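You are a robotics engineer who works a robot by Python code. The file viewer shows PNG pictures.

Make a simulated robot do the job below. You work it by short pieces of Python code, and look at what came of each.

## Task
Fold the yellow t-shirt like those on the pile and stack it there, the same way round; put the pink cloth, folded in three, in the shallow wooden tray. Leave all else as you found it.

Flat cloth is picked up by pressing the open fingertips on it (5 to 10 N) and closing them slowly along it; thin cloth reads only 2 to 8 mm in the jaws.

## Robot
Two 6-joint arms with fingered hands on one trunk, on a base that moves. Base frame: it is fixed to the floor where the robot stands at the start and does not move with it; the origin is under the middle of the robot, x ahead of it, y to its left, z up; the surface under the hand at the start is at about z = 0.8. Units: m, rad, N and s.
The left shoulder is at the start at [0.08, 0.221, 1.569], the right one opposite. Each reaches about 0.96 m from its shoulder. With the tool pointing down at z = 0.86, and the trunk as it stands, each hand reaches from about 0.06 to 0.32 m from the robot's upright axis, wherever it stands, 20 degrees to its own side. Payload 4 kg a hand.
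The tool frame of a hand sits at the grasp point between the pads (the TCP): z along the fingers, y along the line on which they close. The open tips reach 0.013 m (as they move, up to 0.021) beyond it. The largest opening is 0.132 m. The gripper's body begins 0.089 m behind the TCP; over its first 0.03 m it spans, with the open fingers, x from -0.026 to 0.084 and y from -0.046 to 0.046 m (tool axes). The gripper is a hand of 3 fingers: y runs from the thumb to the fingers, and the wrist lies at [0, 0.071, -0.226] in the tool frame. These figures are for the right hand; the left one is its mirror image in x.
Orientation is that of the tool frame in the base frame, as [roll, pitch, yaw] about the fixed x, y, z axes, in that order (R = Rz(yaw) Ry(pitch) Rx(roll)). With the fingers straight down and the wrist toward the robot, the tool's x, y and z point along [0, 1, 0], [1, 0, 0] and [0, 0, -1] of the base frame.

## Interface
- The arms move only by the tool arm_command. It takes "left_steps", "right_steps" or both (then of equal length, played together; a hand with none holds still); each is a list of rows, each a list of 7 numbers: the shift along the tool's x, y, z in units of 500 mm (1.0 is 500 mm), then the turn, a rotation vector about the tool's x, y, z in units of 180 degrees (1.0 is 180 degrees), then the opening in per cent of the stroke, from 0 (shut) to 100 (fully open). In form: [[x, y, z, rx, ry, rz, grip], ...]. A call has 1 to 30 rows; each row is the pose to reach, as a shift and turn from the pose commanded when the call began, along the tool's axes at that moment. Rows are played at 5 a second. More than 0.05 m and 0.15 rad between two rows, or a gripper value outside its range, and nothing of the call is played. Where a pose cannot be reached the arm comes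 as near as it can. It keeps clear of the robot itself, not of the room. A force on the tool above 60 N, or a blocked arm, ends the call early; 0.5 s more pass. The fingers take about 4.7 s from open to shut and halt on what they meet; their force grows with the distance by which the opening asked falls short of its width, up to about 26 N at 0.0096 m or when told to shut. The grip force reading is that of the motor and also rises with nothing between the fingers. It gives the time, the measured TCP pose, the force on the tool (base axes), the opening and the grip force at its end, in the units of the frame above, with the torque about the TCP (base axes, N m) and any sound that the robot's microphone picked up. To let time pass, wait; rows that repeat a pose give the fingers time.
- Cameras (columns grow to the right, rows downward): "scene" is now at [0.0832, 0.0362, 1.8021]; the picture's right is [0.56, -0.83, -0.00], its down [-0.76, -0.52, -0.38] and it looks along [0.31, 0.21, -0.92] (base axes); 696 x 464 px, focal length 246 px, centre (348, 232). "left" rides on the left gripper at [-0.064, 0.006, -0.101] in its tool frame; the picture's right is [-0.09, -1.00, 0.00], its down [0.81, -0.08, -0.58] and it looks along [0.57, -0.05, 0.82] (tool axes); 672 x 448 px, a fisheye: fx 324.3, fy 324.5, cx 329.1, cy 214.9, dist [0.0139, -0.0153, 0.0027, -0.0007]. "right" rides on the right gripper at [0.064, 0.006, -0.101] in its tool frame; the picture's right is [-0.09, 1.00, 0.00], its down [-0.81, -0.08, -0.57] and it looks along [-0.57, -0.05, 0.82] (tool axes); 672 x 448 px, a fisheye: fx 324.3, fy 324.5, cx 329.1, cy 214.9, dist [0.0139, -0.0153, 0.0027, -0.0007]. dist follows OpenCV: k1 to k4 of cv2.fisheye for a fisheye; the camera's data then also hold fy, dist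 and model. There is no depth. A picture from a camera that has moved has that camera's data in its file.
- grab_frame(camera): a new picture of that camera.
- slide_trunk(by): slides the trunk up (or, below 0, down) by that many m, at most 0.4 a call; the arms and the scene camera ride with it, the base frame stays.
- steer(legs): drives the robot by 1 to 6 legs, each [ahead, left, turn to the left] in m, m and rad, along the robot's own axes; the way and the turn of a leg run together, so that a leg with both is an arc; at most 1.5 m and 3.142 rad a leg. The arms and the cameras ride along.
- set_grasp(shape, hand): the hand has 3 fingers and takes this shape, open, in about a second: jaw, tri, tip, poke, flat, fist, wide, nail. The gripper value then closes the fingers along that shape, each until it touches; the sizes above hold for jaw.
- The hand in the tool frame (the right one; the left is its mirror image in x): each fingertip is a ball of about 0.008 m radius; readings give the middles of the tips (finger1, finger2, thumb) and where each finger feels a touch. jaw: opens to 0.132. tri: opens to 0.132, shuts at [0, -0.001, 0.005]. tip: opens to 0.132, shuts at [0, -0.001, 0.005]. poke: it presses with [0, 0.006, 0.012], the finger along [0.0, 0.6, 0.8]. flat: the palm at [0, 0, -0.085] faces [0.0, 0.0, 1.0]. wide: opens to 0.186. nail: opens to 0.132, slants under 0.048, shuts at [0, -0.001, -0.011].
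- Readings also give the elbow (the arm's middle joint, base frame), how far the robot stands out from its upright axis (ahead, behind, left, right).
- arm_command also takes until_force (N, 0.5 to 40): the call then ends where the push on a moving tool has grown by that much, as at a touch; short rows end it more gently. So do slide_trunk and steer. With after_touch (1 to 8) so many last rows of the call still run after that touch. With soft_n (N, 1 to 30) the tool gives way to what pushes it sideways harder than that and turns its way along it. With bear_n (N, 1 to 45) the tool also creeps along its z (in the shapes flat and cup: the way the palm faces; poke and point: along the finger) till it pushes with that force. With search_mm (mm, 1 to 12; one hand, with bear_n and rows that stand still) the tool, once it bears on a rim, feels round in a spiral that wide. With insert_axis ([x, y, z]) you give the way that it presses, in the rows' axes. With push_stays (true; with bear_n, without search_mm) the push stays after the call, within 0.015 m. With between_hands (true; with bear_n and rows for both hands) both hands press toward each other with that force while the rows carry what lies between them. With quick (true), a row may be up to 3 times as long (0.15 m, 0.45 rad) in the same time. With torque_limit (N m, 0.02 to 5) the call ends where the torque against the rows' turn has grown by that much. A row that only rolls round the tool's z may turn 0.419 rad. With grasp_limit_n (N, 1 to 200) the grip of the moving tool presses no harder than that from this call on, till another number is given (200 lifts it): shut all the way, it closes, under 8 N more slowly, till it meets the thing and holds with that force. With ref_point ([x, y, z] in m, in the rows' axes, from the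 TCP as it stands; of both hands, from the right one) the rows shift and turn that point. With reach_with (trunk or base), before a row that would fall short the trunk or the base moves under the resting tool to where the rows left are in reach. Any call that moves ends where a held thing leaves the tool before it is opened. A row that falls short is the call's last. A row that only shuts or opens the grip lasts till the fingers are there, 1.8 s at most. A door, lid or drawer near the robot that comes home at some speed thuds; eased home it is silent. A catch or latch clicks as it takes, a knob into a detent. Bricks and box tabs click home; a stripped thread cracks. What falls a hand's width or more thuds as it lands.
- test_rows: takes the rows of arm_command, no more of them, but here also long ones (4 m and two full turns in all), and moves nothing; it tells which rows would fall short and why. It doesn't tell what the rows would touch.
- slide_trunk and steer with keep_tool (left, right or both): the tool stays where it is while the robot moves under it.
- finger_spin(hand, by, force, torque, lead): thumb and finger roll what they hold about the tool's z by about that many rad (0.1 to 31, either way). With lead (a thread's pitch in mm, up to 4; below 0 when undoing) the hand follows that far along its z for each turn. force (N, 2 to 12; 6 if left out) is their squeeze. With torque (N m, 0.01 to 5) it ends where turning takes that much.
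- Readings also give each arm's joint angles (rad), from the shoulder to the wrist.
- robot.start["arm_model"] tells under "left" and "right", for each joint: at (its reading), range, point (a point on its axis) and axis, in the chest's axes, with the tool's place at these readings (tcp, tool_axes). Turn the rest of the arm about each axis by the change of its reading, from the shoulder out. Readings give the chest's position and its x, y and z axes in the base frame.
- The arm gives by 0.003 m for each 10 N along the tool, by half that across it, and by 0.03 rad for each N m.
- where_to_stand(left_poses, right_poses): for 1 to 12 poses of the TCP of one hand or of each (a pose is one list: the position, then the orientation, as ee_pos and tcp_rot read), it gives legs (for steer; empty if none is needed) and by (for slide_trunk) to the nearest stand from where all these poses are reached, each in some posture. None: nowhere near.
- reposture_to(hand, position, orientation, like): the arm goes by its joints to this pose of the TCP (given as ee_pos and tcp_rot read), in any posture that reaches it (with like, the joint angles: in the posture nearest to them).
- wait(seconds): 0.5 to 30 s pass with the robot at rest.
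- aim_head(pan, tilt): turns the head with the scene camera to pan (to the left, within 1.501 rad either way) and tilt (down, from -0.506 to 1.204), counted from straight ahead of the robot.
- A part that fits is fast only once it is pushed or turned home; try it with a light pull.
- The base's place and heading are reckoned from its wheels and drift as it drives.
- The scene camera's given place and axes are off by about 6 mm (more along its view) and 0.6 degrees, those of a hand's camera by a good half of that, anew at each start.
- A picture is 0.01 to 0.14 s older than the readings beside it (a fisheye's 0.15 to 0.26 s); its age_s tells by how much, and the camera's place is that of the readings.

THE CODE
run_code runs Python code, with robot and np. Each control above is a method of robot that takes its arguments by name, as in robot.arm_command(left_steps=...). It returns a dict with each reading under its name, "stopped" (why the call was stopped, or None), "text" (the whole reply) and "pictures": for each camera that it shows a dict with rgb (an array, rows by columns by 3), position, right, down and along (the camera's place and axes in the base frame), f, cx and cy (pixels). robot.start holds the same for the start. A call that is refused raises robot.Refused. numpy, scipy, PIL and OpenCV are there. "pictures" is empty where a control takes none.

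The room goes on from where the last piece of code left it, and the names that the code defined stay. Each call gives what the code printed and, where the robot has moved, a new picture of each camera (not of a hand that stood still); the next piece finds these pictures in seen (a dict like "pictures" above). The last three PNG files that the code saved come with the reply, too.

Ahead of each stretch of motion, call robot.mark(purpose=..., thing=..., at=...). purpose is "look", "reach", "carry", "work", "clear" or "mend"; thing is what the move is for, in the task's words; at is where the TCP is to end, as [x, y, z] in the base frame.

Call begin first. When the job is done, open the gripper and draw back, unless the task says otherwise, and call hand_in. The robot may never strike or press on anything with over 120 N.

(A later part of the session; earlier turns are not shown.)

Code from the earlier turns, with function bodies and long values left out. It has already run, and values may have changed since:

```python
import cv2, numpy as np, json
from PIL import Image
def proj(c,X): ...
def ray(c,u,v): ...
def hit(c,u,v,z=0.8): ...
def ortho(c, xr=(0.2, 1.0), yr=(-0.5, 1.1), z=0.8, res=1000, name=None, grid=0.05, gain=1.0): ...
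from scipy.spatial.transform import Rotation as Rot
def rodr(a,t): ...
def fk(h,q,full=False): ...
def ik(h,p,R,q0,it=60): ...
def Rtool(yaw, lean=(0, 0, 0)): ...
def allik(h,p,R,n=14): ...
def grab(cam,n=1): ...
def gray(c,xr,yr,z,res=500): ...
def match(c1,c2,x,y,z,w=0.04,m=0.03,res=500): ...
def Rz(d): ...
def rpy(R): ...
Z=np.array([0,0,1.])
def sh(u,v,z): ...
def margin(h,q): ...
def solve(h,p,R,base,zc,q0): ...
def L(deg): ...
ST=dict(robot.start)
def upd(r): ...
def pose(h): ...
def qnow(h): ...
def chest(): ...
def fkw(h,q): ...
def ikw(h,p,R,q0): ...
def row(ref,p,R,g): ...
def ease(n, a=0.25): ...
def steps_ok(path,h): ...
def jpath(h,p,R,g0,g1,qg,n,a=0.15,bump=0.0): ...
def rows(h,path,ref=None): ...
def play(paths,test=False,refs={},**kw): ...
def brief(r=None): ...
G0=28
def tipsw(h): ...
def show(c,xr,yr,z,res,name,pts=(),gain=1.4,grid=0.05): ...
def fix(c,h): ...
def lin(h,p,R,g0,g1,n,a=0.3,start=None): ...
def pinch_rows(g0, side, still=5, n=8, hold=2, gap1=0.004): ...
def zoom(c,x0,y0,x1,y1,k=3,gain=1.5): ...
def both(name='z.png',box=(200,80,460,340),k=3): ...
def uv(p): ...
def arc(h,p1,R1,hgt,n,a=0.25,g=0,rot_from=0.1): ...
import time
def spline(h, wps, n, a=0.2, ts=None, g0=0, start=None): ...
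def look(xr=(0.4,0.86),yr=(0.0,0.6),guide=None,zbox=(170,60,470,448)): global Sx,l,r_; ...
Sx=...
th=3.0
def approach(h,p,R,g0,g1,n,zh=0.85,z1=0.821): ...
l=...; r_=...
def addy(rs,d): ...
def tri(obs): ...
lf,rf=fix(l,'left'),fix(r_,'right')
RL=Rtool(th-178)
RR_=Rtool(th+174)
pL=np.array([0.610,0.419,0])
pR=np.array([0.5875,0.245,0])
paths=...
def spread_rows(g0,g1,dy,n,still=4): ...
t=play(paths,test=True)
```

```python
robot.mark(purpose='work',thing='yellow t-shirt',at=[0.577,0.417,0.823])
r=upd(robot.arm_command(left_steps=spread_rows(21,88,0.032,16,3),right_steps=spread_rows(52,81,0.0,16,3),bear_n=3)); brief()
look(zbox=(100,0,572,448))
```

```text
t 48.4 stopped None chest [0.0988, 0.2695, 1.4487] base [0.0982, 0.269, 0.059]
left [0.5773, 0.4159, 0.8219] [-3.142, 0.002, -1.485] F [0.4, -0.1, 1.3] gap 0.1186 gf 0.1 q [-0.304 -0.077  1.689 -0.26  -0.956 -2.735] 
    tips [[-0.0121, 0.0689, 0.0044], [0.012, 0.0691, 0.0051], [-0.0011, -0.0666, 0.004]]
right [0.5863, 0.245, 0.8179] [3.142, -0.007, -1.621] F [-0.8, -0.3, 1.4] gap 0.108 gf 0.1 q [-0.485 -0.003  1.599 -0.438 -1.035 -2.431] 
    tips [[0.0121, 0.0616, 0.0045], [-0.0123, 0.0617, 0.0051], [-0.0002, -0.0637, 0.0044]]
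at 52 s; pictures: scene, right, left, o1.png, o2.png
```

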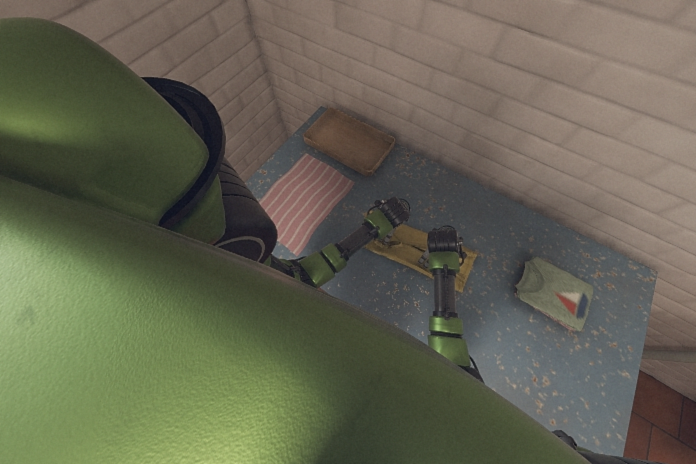

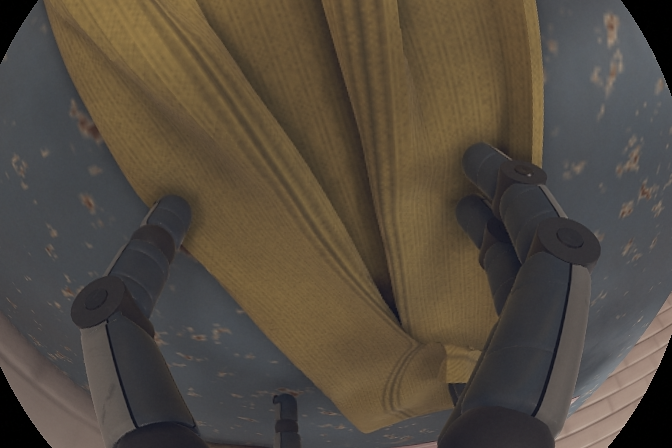

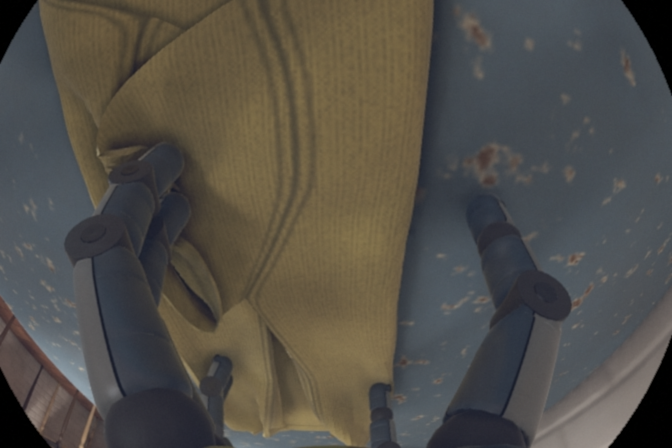

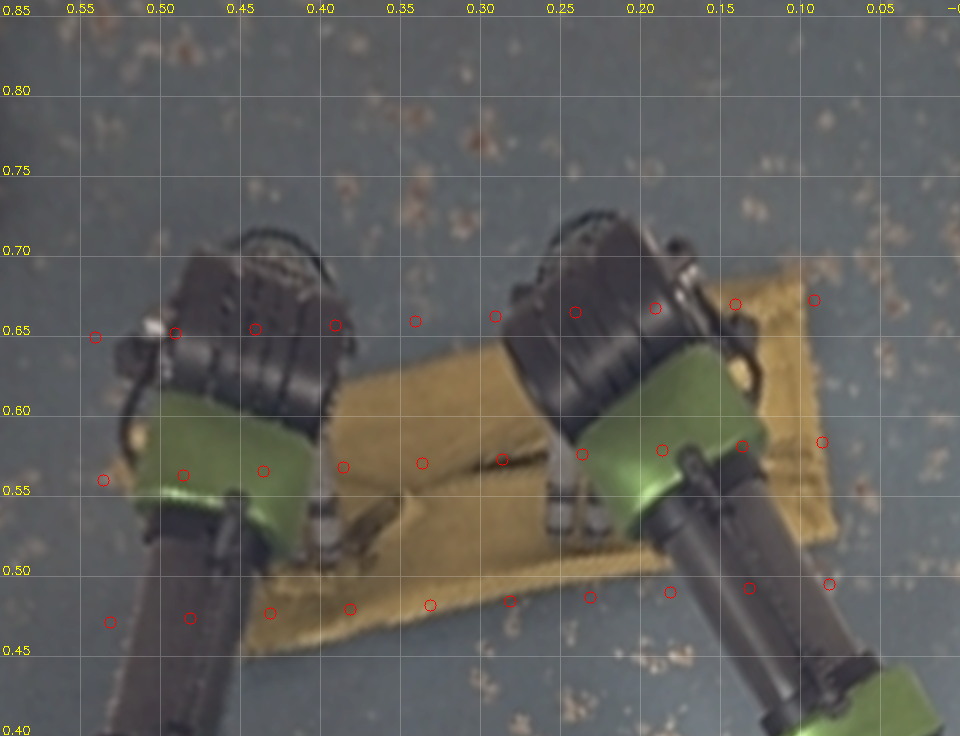

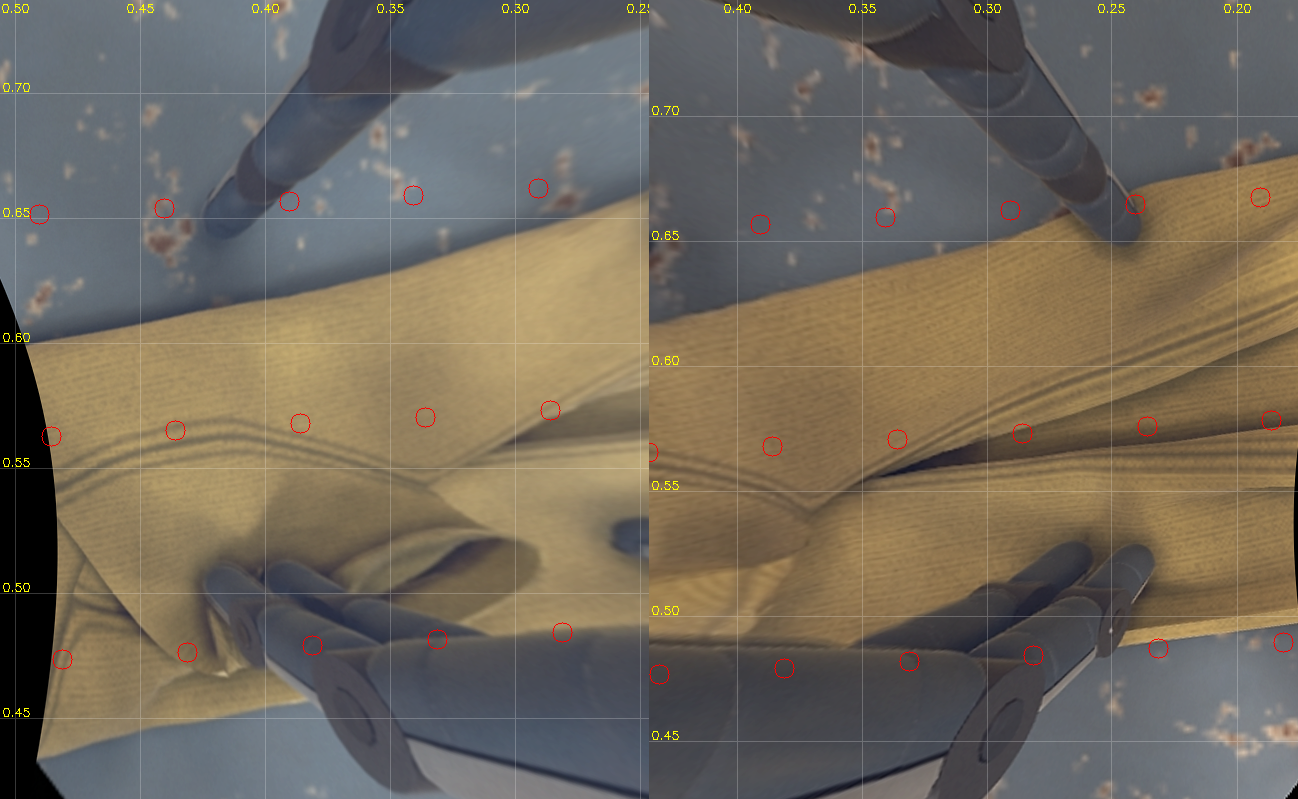

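```python
pl,Rl=pose('left'); pr,Rr=pose('right')
paths={'left':spline('left',[(pl+[-0.012,0,0.008],Rl,88),(pl+[-0.036,0,0.016],Rl,88),(pl+[-0.05,0.02,0.065],Rtool(th-172),72)],9,g0=88),
       'right':spline('right',[(pr+[0,0,0.012],Rr,81),(pr+[0.002,-0.015,0.04],Rr,78),(pr+[0.01,-0.075,0.068],Rtool(th+176),66)],9,g0=81)}
print([steps_ok(paths[h],h) for h in paths]); t=play(paths,test=True); print(t)
def look2(xr=(0.40,0.74),yr=(0.04,0.58),z=0.808,res=2200,guide=()):
    global l,r_,Sx,lf,rf
    l=grab('left',2); r_=grab('right',2); Sx=grab('scene',4); lf,rf=fix(l,'left'),fix(r_,'right')
    show(Sx,xr,yr,z,res,'o1.png',guide,grid=0.02); show(lf,xr,yr,z,res,'o2.png',guide,grid=0.02); show(rf,xr,yr,z,res,'z.png',guide,grid=0.02)
if t.startswith('every'):
    robot.mark(purpose='work',thing='yellow t-shirt',at=list(paths['left'][-1][0]))
    r=play(paths); brief(); look2()
```

```text
[(np.float64(0.02150449825387088), 0.04425378286959228), (np.float64(0.026292992671276345), 0.013954636236425903)]
every row is in reach
left fingertips at the last pose, as now bent (base frame): [[0.46, 0.435, 0.881], [0.466, 0.412, 0.881], [0.593, 0.449, 0.882]]
right fingertips at the last pose, as now bent (base frame): [[0.535, 0.159, 0.88], [0.536, 0.183, 0.88], [0.659, 0.169, 0.881]]
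t 56.4 stopped None chest [0.0988, 0.2694, 1.4487] base [0.0982, 0.2691, 0.059]
left [0.5278, 0.4358, 0.8862] [-3.136, -0.002, -1.377] F [0.6, -0.7, 0.0] gap 0.0967 gf 0.1 q [-0.302 -0.209  2.002 -0.302 -1.152 -2.674] 
    tips [[-0.0117, 0.056, 0.0055], [0.0119, 0.0564, 0.0057], [0.0004, -0.0562, 0.0052]]
right [0.5967, 0.1701, 0.8855] [3.142, 0.007, -1.59] F [-0.9, -0.4, 0.6] gap 0.0877 gf 0.1 q [-0.274 -0.068  1.866 -0.243 -1.138 -2.759] 
    tips [[0.0112, 0.0513, 0.0045], [-0.0119, 0.0511, 0.0049], [0.001, -0.0518, 0.0043]]
at 56 s; pictures: scene, right, left, o1.png, o2.png, z.png
```

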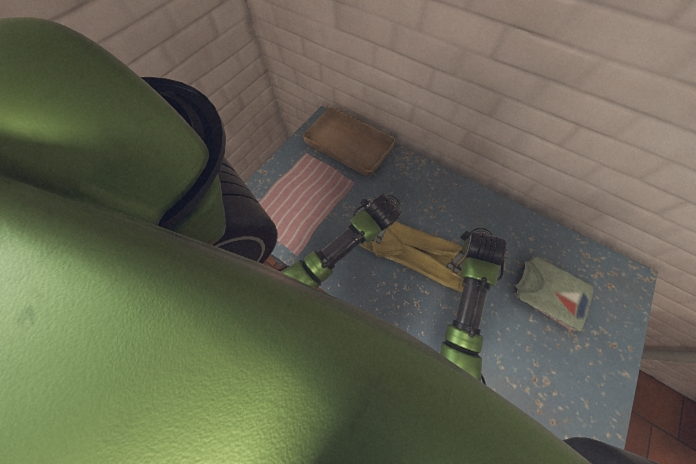

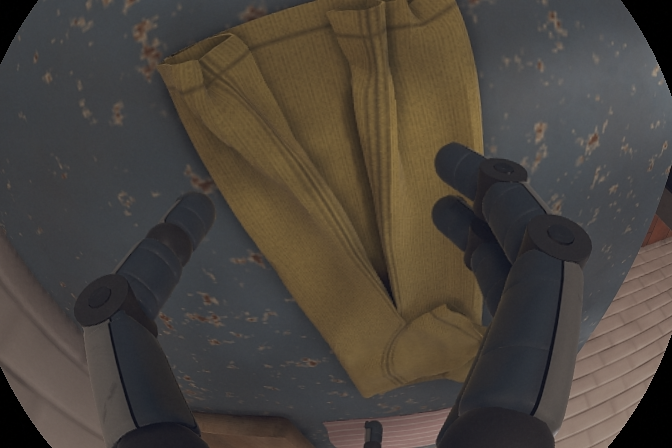

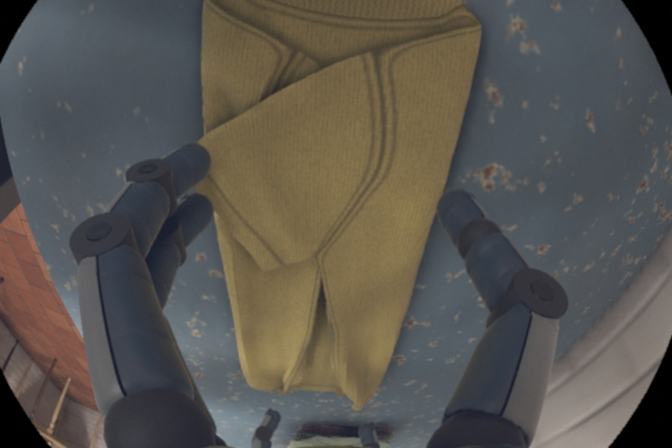

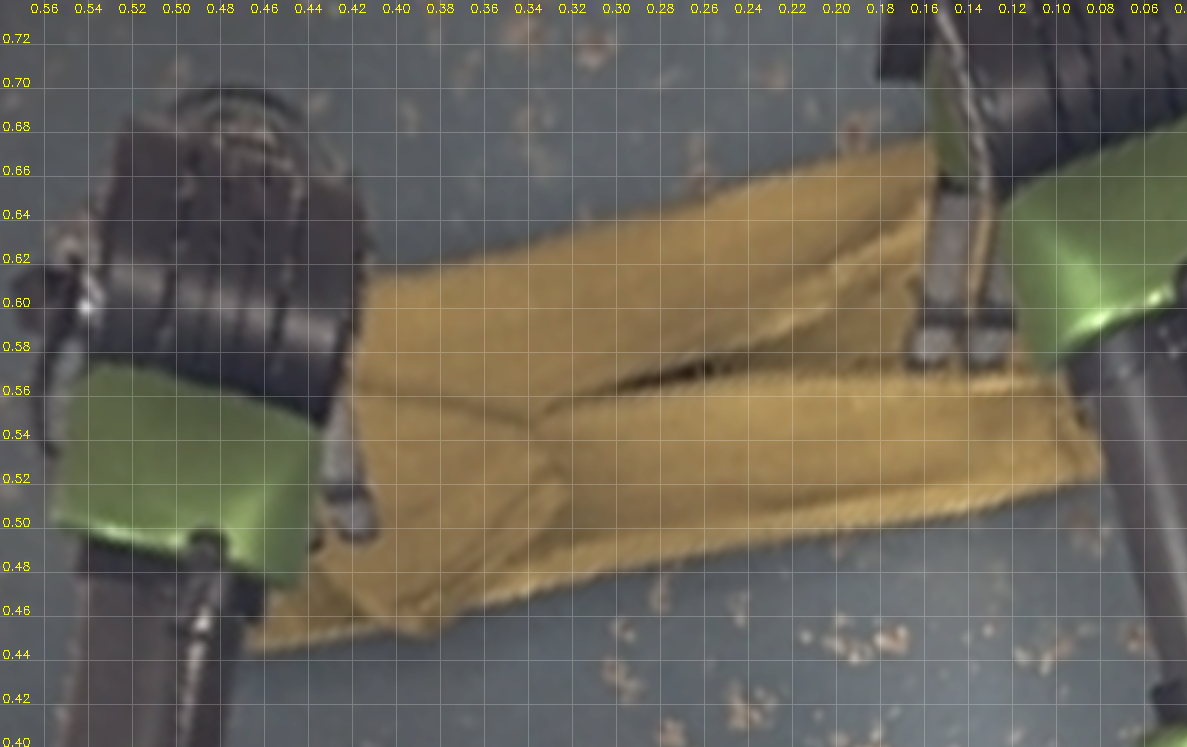

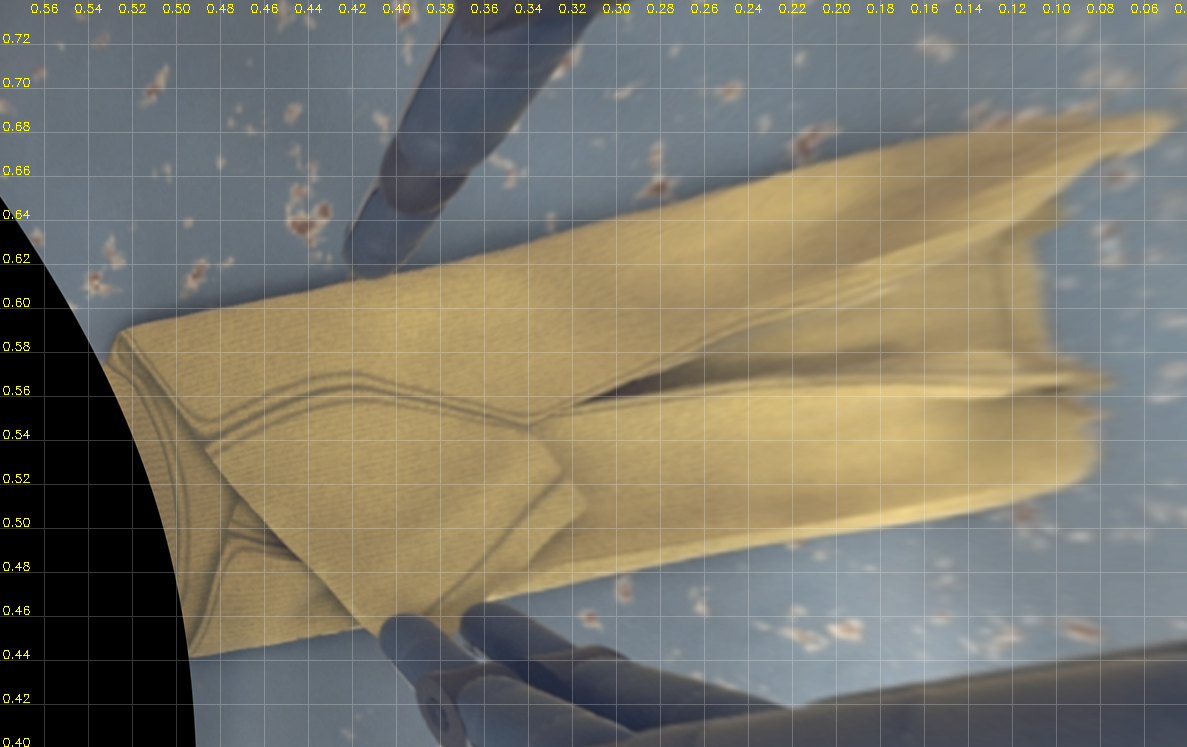

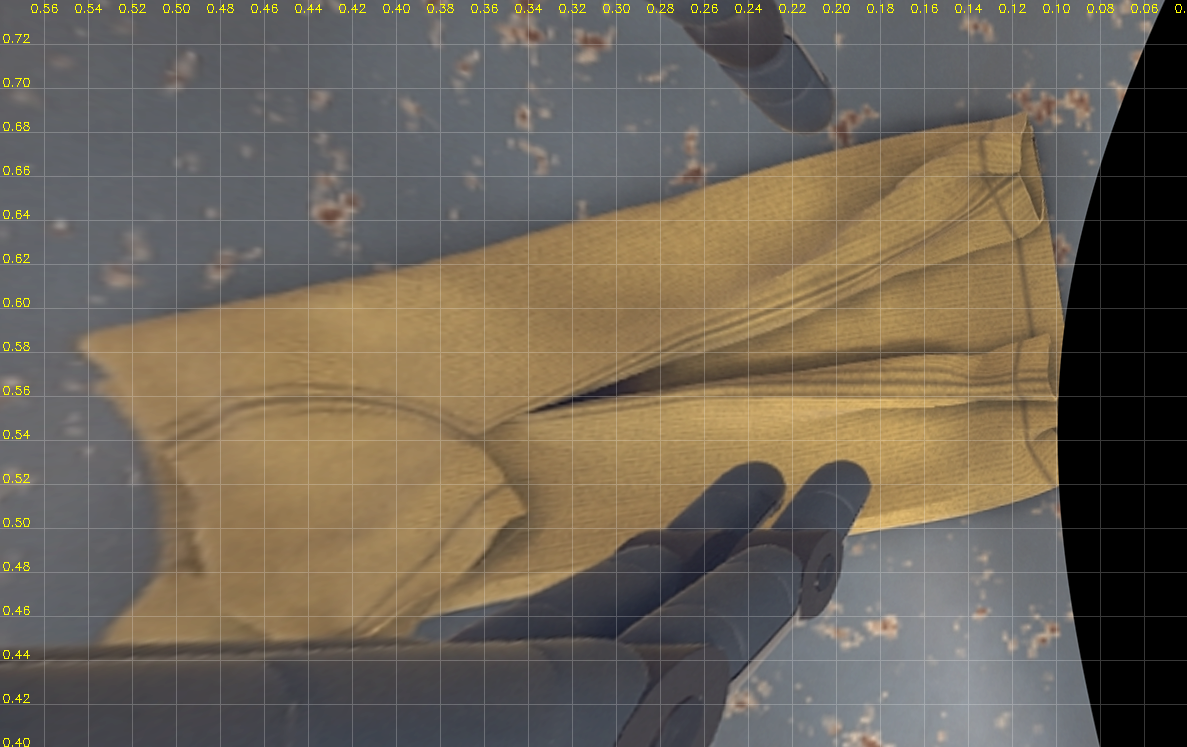

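```python
th=11.9; U=Rz(th)@np.array([1.,0,0]); V=Rz(th)@np.array([0,1.,0]); O=np.array([0.602,0.099,0])
def Rg(yaw,lu=0,lv=0,ang=None):
    # tool down with y at yaw; hand leans toward +u by lu and toward +v by lv (deg), axes at angle ang
    a=th if ang is None else ang; u=Rz(a)@np.array([1.,0,0]); v=Rz(a)@np.array([0,1.,0])
    return Rot.from_rotvec(np.radians(-lv)*u).as_matrix()@Rot.from_rotvec(np.radians(lu)*v).as_matrix()@Rtool(yaw)
def emu(p,R,base,zc):
    # pose as it would be for a robot at base/zc, put into the present stance
    b=ST['robot x, y, heading']; M=Rz(np.degrees(b[2])-base[2])
    return M@(p-np.array([base[0],base[1],zc]))+np.array([b[0],b[1],ST['chest position'][2]]),M@R
def qseed(h,p,R):
    # the branch with J6<0
    best=None
    for j7 in (-2.6,-1.3,0,1.3,2.6):
        q,e=ikw(h,p,R,np.array([-0.2,0.1,1.5,0,-1.2,j7]))
        if q[4]<0 and abs(q[3])<2.0 and (best is None or e<best[1]-1e-4): best=(q,e)
    return best
def etest(seq,base,zc,nl=7,verbose=True):
    # seq: list of {'left':(p,R),'right':(p,R)}
    paths={}
    for h in ('left','right'):
        W=[emu(*s[h],base,zc) for s in seq]; q1,e=qseed(h,*W[0]); q0=qnow(h); qs=[]; q=q1
        for w in W:
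            q,e=ikw(h,*w,q); qs.append(np.r_[q,e])
        if verbose: print(h,'\n',np.array(qs))
        mid=np.array([0.15,0.1,1.6,0,-1.2,0.]); pre=[]
        for k in range(1,nl+1):
            s=k/nl; qq=q0+(q1-q0)*s; qq[0]+=0.6*np.sin(np.pi*s); qq[4]=np.clip(qq[4],-1.8,-0.5) if k<nl else qq[4]
            if k<nl: pre.append(fkw(h,qq)+(30,))
        paths[h]=pre+[w+(30,) for w in W]
    t=play(paths,test=True); return '\n'.join(x for x in t.split('\n') if 'fingertips' not in x)
def hemseq(far,yf,yn,luf,lun,lvf=(0,20),lvn=(0,20),half=0.058):
    near='left' if far=='right' else 'right'; seq=[]
    for s in np.linspace(0,1,6):
        v=0.215-0.19*np.cos(np.pi*s); z=0.815+0.17*np.sin(np.pi*s)+0.025*s
        seq.append({far:(sh(half,v,z),Rg(yf,luf,lvf[0]+(lvf[1]-lvf[0])*s)),near:(sh(-half,v,z),Rg(yn,lun,lvn[0]+(lvn[1]-lvn[0])*s))})
    return seq
b0=(0.098,0.269,3.4); t0=time.time()
print(etest(hemseq('left',th-90,th-90,8,-32,lvn=(0,0)),b0,1.4487)); print(time.time()-t0)
print(etest(hemseq('left',th+90,th+90,5,-20,lvn=(0,0)),b0,1.4487))
print(etest(hemseq('right',th+90,th+90,8,-32,lvf=(0,0)),b0,1.4487))
```

```text
left 
 [[-0.724  0.82   0.435 -0.32  -1.855 -0.728  0.074]
 [-0.672  0.861  0.569 -0.357 -1.966 -0.854  0.   ]
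 [-0.545  0.56   1.341 -0.476 -2.007 -1.188  0.111]
 [-0.335  0.371  1.668 -0.52  -2.007 -1.455  0.113]
 [-0.106  0.218  1.694 -0.438 -2.007 -1.57   0.031]
 [ 0.01   0.164  1.483 -0.341 -1.797 -1.556  0.   ]]
right 
 [[ 0.196 -0.327  1.788  0.867 -1.334  0.859  0.   ]
 [ 0.054 -0.374  2.129  0.801 -1.426  1.178  0.   ]
 [-0.343 -0.34   2.302  0.603 -1.334  1.608  0.   ]
 [-0.754 -0.203  2.206  0.324 -1.201  1.98   0.   ]
 [-0.978 -0.071  1.91   0.161 -0.99   2.166  0.   ]
 [-1.043 -0.003  1.56   0.132 -0.702  2.196  0.   ]]
left hand would fall short: row 7, 8, 9, 10, 11, 12 (row 7: the arm is stretched; short by 0.127 m and 0.175 rad; another posture of the arm reaches the last pose; with reach_with the robot looks for a place from which the rows are in reach)
right hand would fall short: row 5, 6, 7, 8, 9, 10, 11, 12 (row 5: joint 6 at its end (1 is at the shoulder); short by 0.014 m and 3.194 rad; another posture of the arm reaches the last pose; with reach_with the robot looks for a place from which the rows are in reach)
0.6610856056213379
left 
 [[-0.58   0.635  0.659  0.695 -0.962  2.018  0.   ]
 [-0.508  0.442  1.277  0.66  -1.307  2.215  0.   ]
 [-0.324  0.306  1.659  0.765 -1.569  2.229  0.   ]
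 [-0.051  0.193  1.809  0.924 -1.745  2.09   0.   ]
 [ 0.201  0.132  1.691  1.017 -1.82   1.813  0.   ]
 [ 0.316  0.15   1.363  1.028 -1.754  1.492  0.   ]]
right 
 [[-0.348 -0.249  1.788 -0.763 -1.419 -1.169  0.   ]
 [-0.469 -0.221  2.069 -0.778 -1.726 -1.298  0.   ]
 [-0.741 -0.057  2.114 -0.874 -2.007 -1.278  0.017]
 [-0.986  0.147  1.9   -0.896 -2.007 -1.106  0.077]
 [-1.113  0.3    1.516 -0.765 -2.007 -0.801  0.052]
 [-1.15   0.399  1.089 -0.647 -1.918 -0.531  0.   ]]
left hand would fall short: row 4, 5, 6, 7, 8, 9, 10, 11, 12 (row 4: joint 6 at its end (1 is at the shoulder); short by 0.029 m and 3.054 rad; another posture of the arm reaches the last pose; with reach_with the robot looks for a place from which the rows are in reach)
right hand would fall short: row 9, 10, 11, 12 (row 9: joint 5 at its end (1 is at the shoulder); short by 0.011 m and 0.0 rad; no clear posture reaches the last pose from here; it does with the base 0.0 m ahead and 0.2 to the left; with reach_with the robot looks for a place from which the rows are in reach)
left 
 [[-0.999  0.117  1.347 -0.183 -0.612  2.612  0.   ]
 [-0.944 -0.021  1.797 -0.057 -0.854  2.488  0.   ]
 [-0.766 -0.235  2.184  0.15  -0.974  2.294  0.   ]
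 [-0.348 -0.489  2.357  0.607 -0.997  1.819  0.   ]
 [ 0.227 -0.573  2.213  1.055 -1.256  1.212  0.   ]
 [ 0.489 -0.496  1.865  1.195 -1.388  0.856  0.   ]]
right 
 [[-0.26   0.37   1.093 -0.682 -1.666 -1.506  0.   ]
 [-0.33   0.366  1.405 -0.721 -1.948 -1.654  0.   ]
 [-0.508  0.471  1.446 -0.753 -2.007 -1.621  0.061]
 [-0.698  0.625  1.208 -0.671 -2.007 -1.384  0.081]
 [-0.819  0.85   0.62  -0.499 -1.989 -1.033  0.   ]
 [-0.862  1.028  0.035 -0.405 -1.63  -0.801  0.051]]
left hand would fall short: row 4, 5, 6, 7, 8, 9, 10, 11, 12 (row 4: joint 6 at its end (1 is at the shoulder); short by 0.013 m and 2.967 rad; the last pose is in reach with the trunk moved by 0.1 m; with reach_with the robot looks for a place from which the rows are in reach)
right hand would fall short: row 9, 10, 11, 12 (row 9: joint 5 at its end (1 is at the shoulder); short by 0.083 m and 0.0 rad; the last pose is in reach with the trunk moved by -0.1 m; with reach_with the robot looks for a place from which the rows are in reach)
at 56 s; pictures: scene
```

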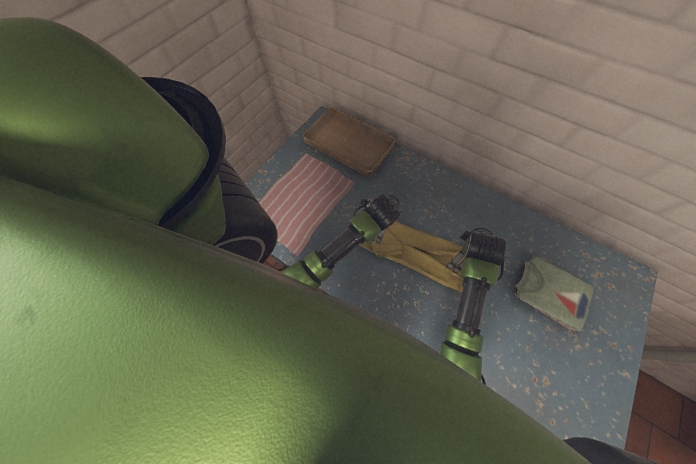

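```python
def rows(h,path,ref=None):
    ref=ref or pose(h); out=[]; prev=np.zeros(3)
    for w in path:
        a=row(ref,*w); rv=np.array(a[3:6]); n=np.linalg.norm(rv)
        if n>1e-6:
            alt=rv-2*rv/n
            if np.linalg.norm(alt-prev)<np.linalg.norm(rv-prev): rv=alt
        prev=rv; out.append([float(x) for x in a[:3]+list(rv)+[a[6]]])
    return out
RL=Rg(th-180,lu=0.4); pL=np.array([0.5235,0.470,0])
paths={'left':spline('left',[(pL+Z*0.85+[0,-0.004,0],RL,65),(pL+Z*0.823,RL,65)],6,ts=[0.6,1],g0=72)}
t=play(paths,test=True); print(t)
if t.startswith('every'):
    robot.mark(purpose='work',thing='yellow t-shirt',at=list(pL+Z*0.818))
    r=play(paths); brief()
    if r['stopped'] is None:
        r=upd(robot.arm_command(left_steps=spread_rows(65,98,0.0,9,4),bear_n=4)); brief(); print(ST['left_moment'])
    look2()
```

```text
every row is in reach
left fingertips at the last pose, as now bent (base frame): [[0.467, 0.47, 0.818], [0.471, 0.447, 0.818], [0.578, 0.481, 0.817]]
t 57.9 stopped None chest [0.0987, 0.2694, 1.4487] base [0.0982, 0.269, 0.059]
left [0.5233, 0.4704, 0.8232] [3.131, 0.002, -1.361] F [0.5, 0.1, 0.1] gap 0.0866 gf 0.1 q [-0.192 -0.23   1.84  -0.264 -0.967 -2.723] 
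    tips [[-0.0126, 0.0501, 0.006], [0.012, 0.0509, 0.0054], [-0.0001, -0.0514, 0.0041]]
right [0.5967, 0.1698, 0.885] [-3.14, 0.005, -1.59] F [-0.6, 0.1, 0.7] gap 0.0877 gf 0.1 q [-0.274 -0.068  1.864 -0.243 -1.136 -2.759] 
    tips [[0.0112, 0.0513, 0.0045], [-0.0119, 0.0511, 0.0049], [-0.0002, -0.0528, 0.0037]]
t 61.6 stopped None chest [0.0983, 0.2692, 1.4488] base [0.0982, 0.2691, 0.059]
left [0.5242, 0.4701, 0.8178] [3.136, 0.002, -1.361] F [0.6, -0.2, 5.5] gap 0.1303 gf 5.1 q [-0.194 -0.229  1.82  -0.271 -0.946 -2.714] 
    tips [[-0.0121, 0.0714, 0.0051], [0.0122, 0.0692, 0.0061], [0.0003, -0.0724, 0.0049]]
right [0.5967, 0.1697, 0.8851] [-3.14, 0.007, -1.59] F [-0.6, 0.0, 0.7] gap 0.0877 gf 0.1 q [-0.274 -0.068  1.862 -0.243 -1.136 -2.759] 
    tips [[0.0112, 0.0513, 0.0045], [-0.0119, 0.0511, 0.0049], [-0.0002, -0.0528, 0.0037]]
[0.06, -0.07, 0.03]
at 62 s; pictures: scene, left, o1.png, o2.png, z.png
```

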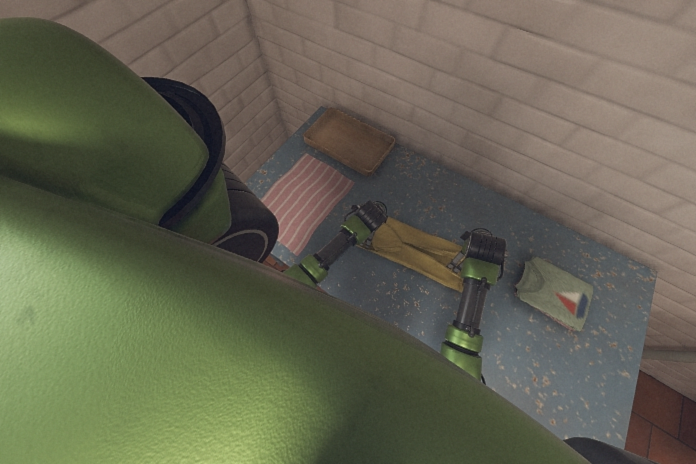

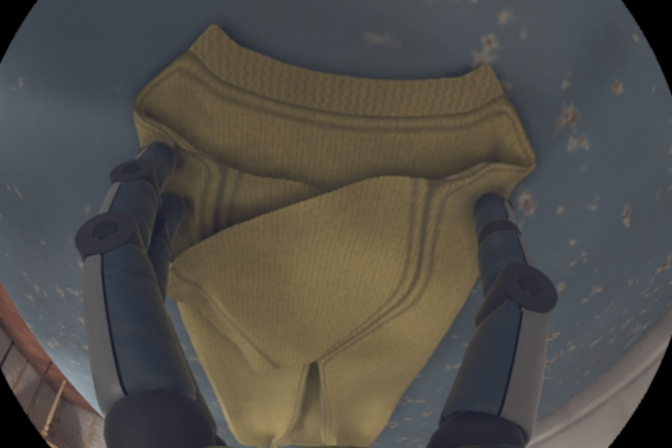

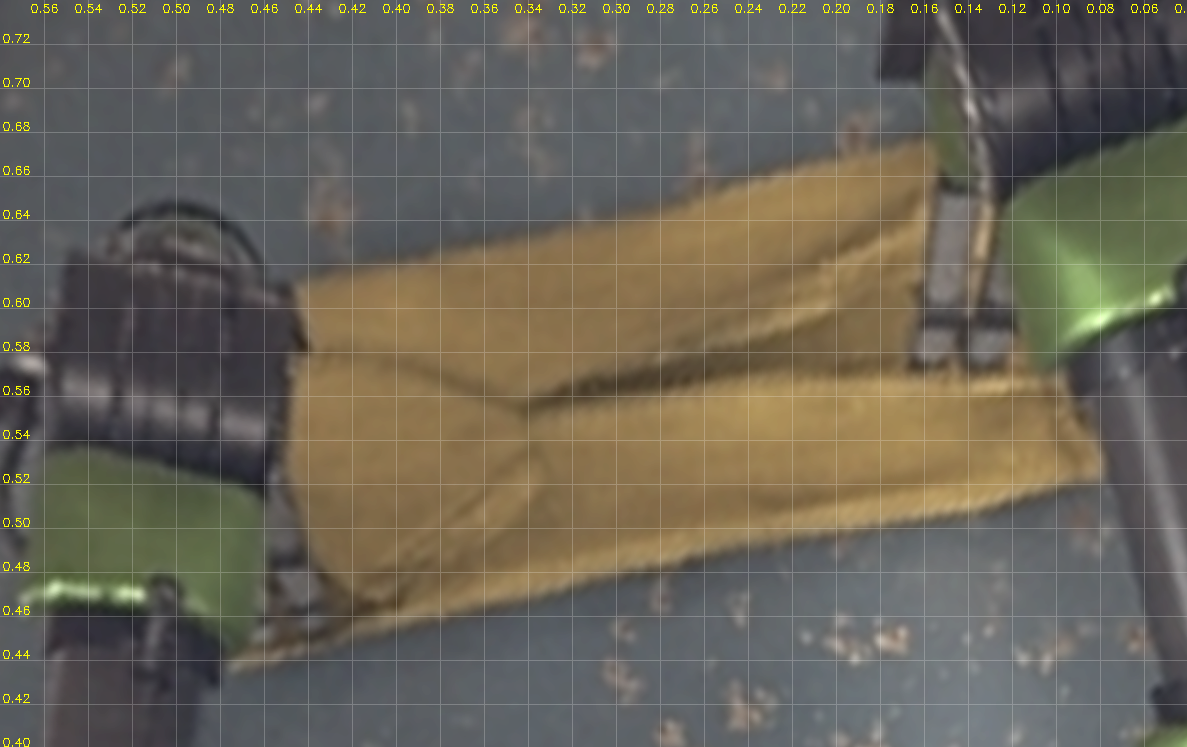

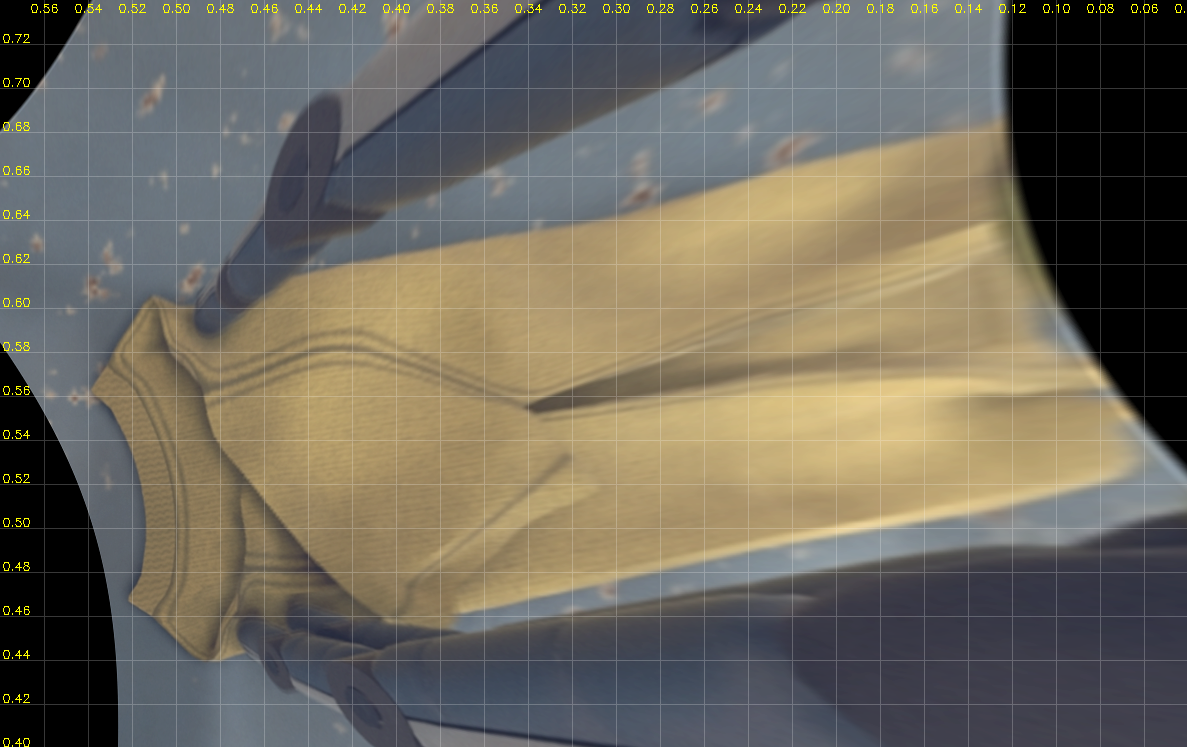

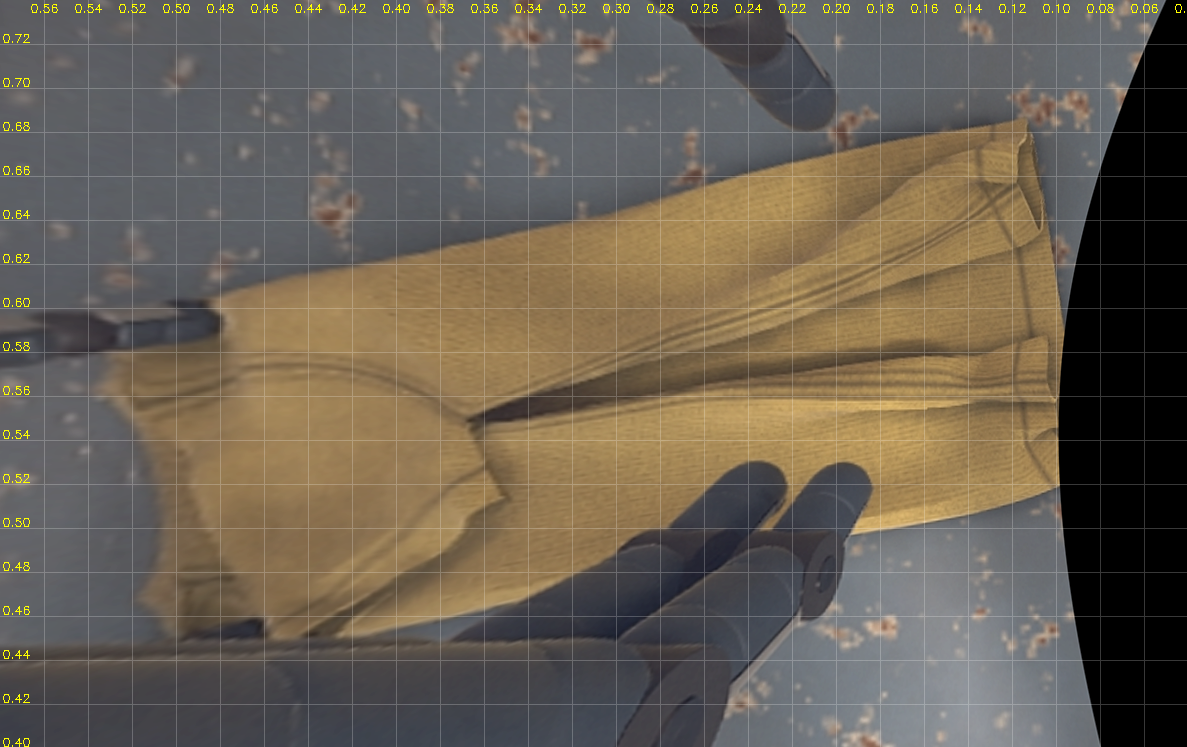

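```python
th=11.5; U=Rz(th)@np.array([1.,0,0]); V=Rz(th)@np.array([0,1.,0]); O=np.array([0.602,0.099,0])
def rz(t): c,s=np.cos(t),np.sin(t); return np.array([[c,-s,0],[s,c,0],[0,0,1]])
def ry(t): c,s=np.cos(t),np.sin(t); return np.array([[c,0,s],[0,1,0],[-s,0,c]])
def rx(t): c,s=np.cos(t),np.sin(t); return np.array([[1,0,0],[0,c,-s],[0,s,c]])
RT0=np.array([[0,.765,.644],[1,0,0],[0,.644,-.765]]); WT=np.array([0,0.071,-0.226])
E0=np.array([0.038,-0.375]); F0=np.array([-0.037,-0.3415]); l1=np.linalg.norm(E0); l2=np.linalg.norm(F0)
a1=np.arctan2(E0[0],-E0[1]); a2=np.arctan2(F0[0],-F0[1])
def aik(h,p,R,base,zc):
    sg=1 if h=='left' else -1; B=rz(np.radians(base[2]))
    S=np.array([base[0],base[1],zc])+B@np.array([0.0766,sg*0.2208,0]); Wc=p+R@WT; d=B.T@(Wc-S)
    az=np.arctan2(d[1],d[0]); r=np.hypot(d[0],d[1]); D=np.hypot(r,d[2]); reach=l1+l2-D; D=min(D,l1+l2-1e-4)
    g=np.arctan2(r,-d[2]); b=np.arccos((l1**2+D**2-l2**2)/(2*l1*D)); c=np.arccos(np.clip((l2**2+D**2-l1**2)/(2*l2*D),-1,1))
    q2=g-b-a1; q24=g+c-a2; M=(B@rz(az)@ry(-q24)).T@R@RT0.T
    q6=-np.arccos(np.clip(M[2,2],-1,1)); q5=np.arctan2(M[1,2],M[0,2]); q7=np.arctan2(M[2,1],-M[2,0])
    El=S+B@rz(az)@np.array([l1*np.sin(g-b),0,-l1*np.cos(g-b)])
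    return np.array([sg*az,q2,q24-q2,sg*q5,q6,sg*q7]),reach,El,Wc,S,(B@rz(az)@ry(-q24)@rz(q5))[:,1]
for h in ('left','right'): print(aik(h,*pose(h),(0.098,0.269,3.4),1.4487)[:2],qnow(h))
def caps(h,p,R,k):
    q,reach,El,Wc,S,ax=k; sx=-1 if h=='left' else 1; T=lambda x,y,z:p+R@np.array([sx*x,y,z])
    return [(T(0,-.03,-.04),T(0,.03,-.04),.03),(T(0,0,-.10),T(0,.026,-.172),.047),(T(.03,.006,-.105),T(.07,.006,-.105),.02),(T(0,.026,-.172),Wc,.047),(Wc-.025*ax,Wc+.025*ax,.055),(Wc,El,.052),(El,S,.065)]
TT=np.linspace(0,1,7)[:,None]
def cloud(cs): return np.vstack([a+(b-a)*TT for a,b,r in cs]),np.repeat([c[2] for c in cs],7)
def judge(seq,base,zc,verbose=False):
    m=[]; prev={}
    for s in seq:
        ks={h:aik(h,*s[h],base,zc) for h in s}; cl={h:cloud(caps(h,*s[h],ks[h])) for h in s}
        c=0.2
        if len(s)==2:
            (A,ra),(Bq,rb)=cl['left'],cl['right']; c=(np.linalg.norm(A[:,None]-Bq[None],axis=2)-ra[:,None]-rb[None]).min()
        row_=[c/0.025]
        for h in s:
            q=ks[h][0]; row_+=[ks[h][1]/0.025,(2.007+q[4])/0.12,(3.0-abs(q[5]))/0.12,(-q[4]-0.2)/0.15,(2.5-q[2])/0.12,(q[1]+0.75)/0.1,(1.55-abs(q[0]))/0.1]
            row_.append(-5 if h in prev and np.abs(q-prev[h]).max()>2.5 else 5); prev[h]=q
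        m.append(row_)
        if verbose: print('clr %.3f'%c,*[(h[0],ks[h][0].round(2).tolist(),round(ks[h][1],3)) for h in s])
    return np.array(m)
def optimise(f,x0,lo,hi,n=1500,seed=0):
    rg=np.random.default_rng(seed); x=np.array(x0,float); lo=np.array(lo,float); hi=np.array(hi,float); fx=f(x)
    for i in range(n):
        sc=0.25*(1-i/n)+0.02; mask=rg.random(len(x))<0.35
        y=np.clip(x+mask*rg.normal(size=len(x))*sc*(hi-lo),lo,hi); fy=f(y)
        if fy<fx: x,fx=y,fy
    return x,fx
def pen(m): return (np.maximum(0,1-m)**2).sum()
def Rg(yaw,lu=0,lv=0,ang=None):
    a=np.radians(th if ang is None else ang); y=np.radians(yaw)
    return rz(a)@rx(np.radians(-lv))@ry(np.radians(lu))@rz(y-a)@np.array([[0,1,0],[1,0,0],[0,0,-1.]])
def hem2(far,yf,yn,x,n=6):
    near='left' if far=='right' else 'right'; seq=[]
    for s in np.linspace(0,1,n):
        v=0.215-0.19*np.cos(np.pi*s); z=0.815+0.16*np.sin(np.pi*s)+0.03*s
        I=lambda a,b,c:np.interp(s,[0,.5,1],[a,b,c])
        seq.append({far:(sh(0.058,v,z),Rg(yf,I(*x[4:7]),I(0,x[10],x[11]))),near:(sh(-0.058,v,z),Rg(yn,I(*x[7:10]),I(0,x[12],x[13])))})
    return seq
res={}
for far,yf,yn in (('left',90,-90),('left',90,90),('right',-90,-90),('right',-90,90),('right',90,90)):
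    def f(x): return pen(judge(hem2(far,th+yf,th+yn,x),x[:3],x[3]))+2e-4*(x[4]**2+x[7]**2)+2e-4*(np.diff(x[4:7])**2).sum()+2e-4*(np.diff(x[7:10])**2).sum()+1e-4*((x[11]-20)**2+(x[13]-20)**2)
    x,fx=optimise(f,[.15,.25,3,1.52,0,-10,0,-20,-30,-20,0,10,0,10],[.09,-.05,-25,1.4,-30,-40,-30,-40,-50,-40,-30,-15,-30,-15],[.2,.5,30,1.575,20,20,20,0,0,0,30,35,30,35],900)
    res[(far,yf,yn)]=x; print(far,yf,yn,round(fx,2),x.round(2).tolist())
```

```text
(array([-0.19 , -0.22 ,  1.811, -0.269, -0.943, -2.716]), np.float64(0.21843132591035952)) [-0.194 -0.229  1.82  -0.271 -0.946 -2.714]
(array([-0.272, -0.059,  1.851, -0.242, -1.132, -2.76 ]), np.float64(0.22881240637188227)) [-0.274 -0.068  1.862 -0.243 -1.136 -2.759]
left 90 -90 0.09 [0.2, 0.31, -2.62, 1.54, 3.48, 5.91, 7.4, -19.02, -25.93, -31.82, 21.08, 19.41, -29.27, 16.1]
left 90 90 0.1 [0.15, 0.5, -23.87, 1.43, -0.01, -1.28, -0.36, -11.71, -18.66, -23.53, 10.2, 22.12, -14.54, -2.93]
right -90 -90 0.4 [0.2, 0.09, 30.0, 1.52, 11.08, 2.54, -7.26, -38.85, -38.53, -39.59, -28.3, -0.19, 28.58, 20.11]
right -90 90 0.08 [0.2, 0.19, 28.64, 1.53, 4.03, 3.41, 0.41, -18.47, -20.41, -23.04, -2.99, 18.55, 25.9, 20.22]
right 90 90 0.4 [0.19, 0.21, 30.0, 1.56, 16.68, -2.41, -7.89, -26.04, -31.01, -33.02, -30.0, -11.32, 18.19, 20.14]
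at 62 s; pictures: none, as the robot has not moved
```

```python
def swapseq(x,mode,n=11):
    # mode 'ii': right far first, clockwise; 'i': left far first, anticlockwise
    c0=sh(0,0.235,0.82); c1=sh(0,0.33,1.04); cm=np.array([x[4],x[5],1.07]); c2=np.array([0.705,-0.07,1.07]); c3=np.array([0.716,-0.25,0.86])
    C=[c0,(c0+c1)/2,c1]; ph=[th,th,th]; end=4-180 if mode=='ii' else 4+180
    for s in np.linspace(0,1,7)[1:]:
        C.append(c1*(1-s)**2+2*s*(1-s)*cm+c2*s*s); ph.append(th+(end-th)*s)
    C+=[(c2+c3)/2+Z*0.02,c3]; ph+=[end,end]; seq=[]; kk=[0,2,5,8,10]
    for i,(c,p) in enumerate(zip(C,ph)):
        e=Rz(p)@np.array([1.,0,0]); I=lambda v:np.interp(i,kk,v); a,b=('right','left') if mode=='ii' else ('left','right'); yaw=p+(90 if mode=='ii' else -90)
        seq.append({a:(c+0.062*e,Rg(yaw,I(x[6:11]),I(np.r_[0,x[16:20]]),p)),b:(c-0.062*e,Rg(yaw,I(x[11:16]),I(np.r_[0,x[20:24]]),p))})
    return seq
for mode in ('ii','i'):
  for seed in (0,1):
    def f(x): return pen(judge(swapseq(x,mode),x[:3],x[3]))+3e-4*((x[6:11]-x[6])**2).sum()+3e-4*((x[11:16]-x[11])**2).sum()+1e-4*((x[19]-20)**2+(x[23]-20)**2)+2e-4*(x[6]**2+x[11]**2)
    x0=[.2,0.0,5,1.52,.62,.1]+[5,10,20,30,30]+[-30,-30,-20,-10,-5]+[0,30*(1 if mode=='ii' else 1),10,10]*2
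    x,fx=optimise(f,x0,[.09,-.07,-25,1.4,.45,-.1]+[-30]*5+[-50]*5+[-45]*8,[.2,.4,35,1.575,.8,.3]+[50]*5+[30]*5+[45]*8,2200,seed)
    res[(mode,seed)]=x; print(mode,round(fx,2),round(pen(judge(swapseq(x,mode),x[:3],x[3])),2),x.round(2).tolist())
```

```text
ii 22.29 17.16 [0.2, 0.06, 5.52, 1.5, 0.8, 0.03, -18.3, -18.91, 23.07, 36.29, 40.83, -35.42, -49.41, -23.48, 3.5, 22.55, -45.0, -45.0, -33.24, -40.18, -10.04, -45.0, -45.0, -45.0]
ii 20.29 14.25 [0.2, -0.05, 35.0, 1.47, 0.8, 0.3, -17.45, -17.92, 46.45, 26.5, 50.0, -32.61, -50.0, 3.7, 0.38, 29.39, -45.0, -45.0, 36.15, -25.1, -45.0, -45.0, -45.0, -45.0]
i 5.25 3.37 [0.14, -0.06, 17.25, 1.52, 0.8, 0.3, 10.24, 31.04, 1.64, 45.59, 39.14, -26.75, -49.73, -40.14, 10.94, -8.02, 34.21, 45.0, 20.13, -22.79, -3.5, 44.35, 45.0, 30.27]
i 30.05 28.1 [0.2, -0.04, 2.48, 1.57, 0.49, 0.27, 17.42, -22.96, -3.06, 50.0, 35.85, -14.12, -1.46, -50.0, 17.08, -2.86, -45.0, 45.0, 0.78, 5.73, 14.24, 40.11, 45.0, 3.31]
at 62 s; pictures: none, as the robot has not moved
```

```python
def reg(x): return 3e-4*(x[4]**2+x[7]**2)+2e-4*(np.diff(x[4:7])**2).sum()+2e-4*(np.diff(x[7:10])**2).sum()+1e-4*((x[11]-20)**2+(x[13]-20)**2)
for far,yf,yn in (('left',90,-90),('left',90,90),('right',-90,90)):
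  for lo,hi in (([.098,.269,3.4],[.098,.269,3.4]),([.09,.1,-15],[.19,.45,20])):
    def f(x): return pen(judge(hem2(far,th+yf,th+yn,x),x[:3],x[3]))+reg(x)
    x,fx=optimise(f,[.098,.269,3.4,1.5,0,-10,0,-20,-30,-20,0,10,0,10],lo+[1.4,-30,-40,-30,-40,-50,-40,-30,-15,-30,-15],hi+[1.575,20,20,20,0,0,0,30,35,30,35],1300)
    res[(far,yf,yn,lo[0])]=x; print(far,yf,yn,round(fx,2),x.round(2).tolist())
# twist
for h in ('left','right'):
  for base in ((.098,.269,3.4),(.18,.35,0)):
    for zc in (1.45,1.5,1.55):
        ok=[]
        for y in range(-180,181,15):
            k=aik(h,sh(0,0.32,0.826),Rg(y),base,zc); ok.append('.' if k[1]>0.01 and k[0][4]>-1.97 else 'x')
        print(h,base,zc,''.join(ok))
```

```text
left 90 -90 0.1 [0.1, 0.27, 3.4, 1.42, 7.58, 6.44, 5.12, -15.08, -16.51, -15.57, 30.0, 24.4, 20.94, 8.59]
left 90 -90 0.09 [0.14, 0.39, -15.0, 1.46, 8.07, 8.6, 8.93, -14.28, -15.4, -14.94, 25.62, 19.98, 5.81, 14.45]
left 90 90 0.45 [0.1, 0.27, 3.4, 1.48, -6.42, -12.9, -19.79, -19.78, -27.0, -6.6, -1.31, 34.64, -30.0, -15.0]
left 90 90 0.16 [0.1, 0.45, -15.0, 1.4, -1.8, -3.59, -4.84, -13.46, -25.31, -29.15, 30.0, 27.26, -27.08, -6.62]
right -90 90 0.14 [0.1, 0.27, 3.4, 1.5, 6.48, -0.77, -4.81, -15.86, -19.0, -19.9, -9.1, 2.54, 14.88, 22.91]
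right -90 90 0.1 [0.19, 0.29, 10.72, 1.55, 4.61, 2.55, 1.95, -17.68, -19.47, -21.04, 5.9, 18.61, 29.04, 20.0]
left (0.098, 0.269, 3.4) 1.45 .......xxxxxxxxx.........
left (0.098, 0.269, 3.4) 1.5 .........xxxxxx..........
left (0.098, 0.269, 3.4) 1.55 .........................
left (0.18, 0.35, 0) 1.45 ......xxxxxxxxx..........
left (0.18, 0.35, 0) 1.5 .......xxxxxxx...........
left (0.18, 0.35, 0) 1.55 .........xxx.............
right (0.098, 0.269, 3.4) 1.45 .............xxxxx.......
right (0.098, 0.269, 3.4) 1.5 ............xxxxxxx......
right (0.098, 0.269, 3.4) 1.55 ..........xxxxxxxxxxxx...
right (0.18, 0.35, 0) 1.45 ...........xxxxxxxxx.....
right (0.18, 0.35, 0) 1.5 .............xxxxx.......
right (0.18, 0.35, 0) 1.55 .........................
at 62 s; pictures: none, as the robot has not moved
```

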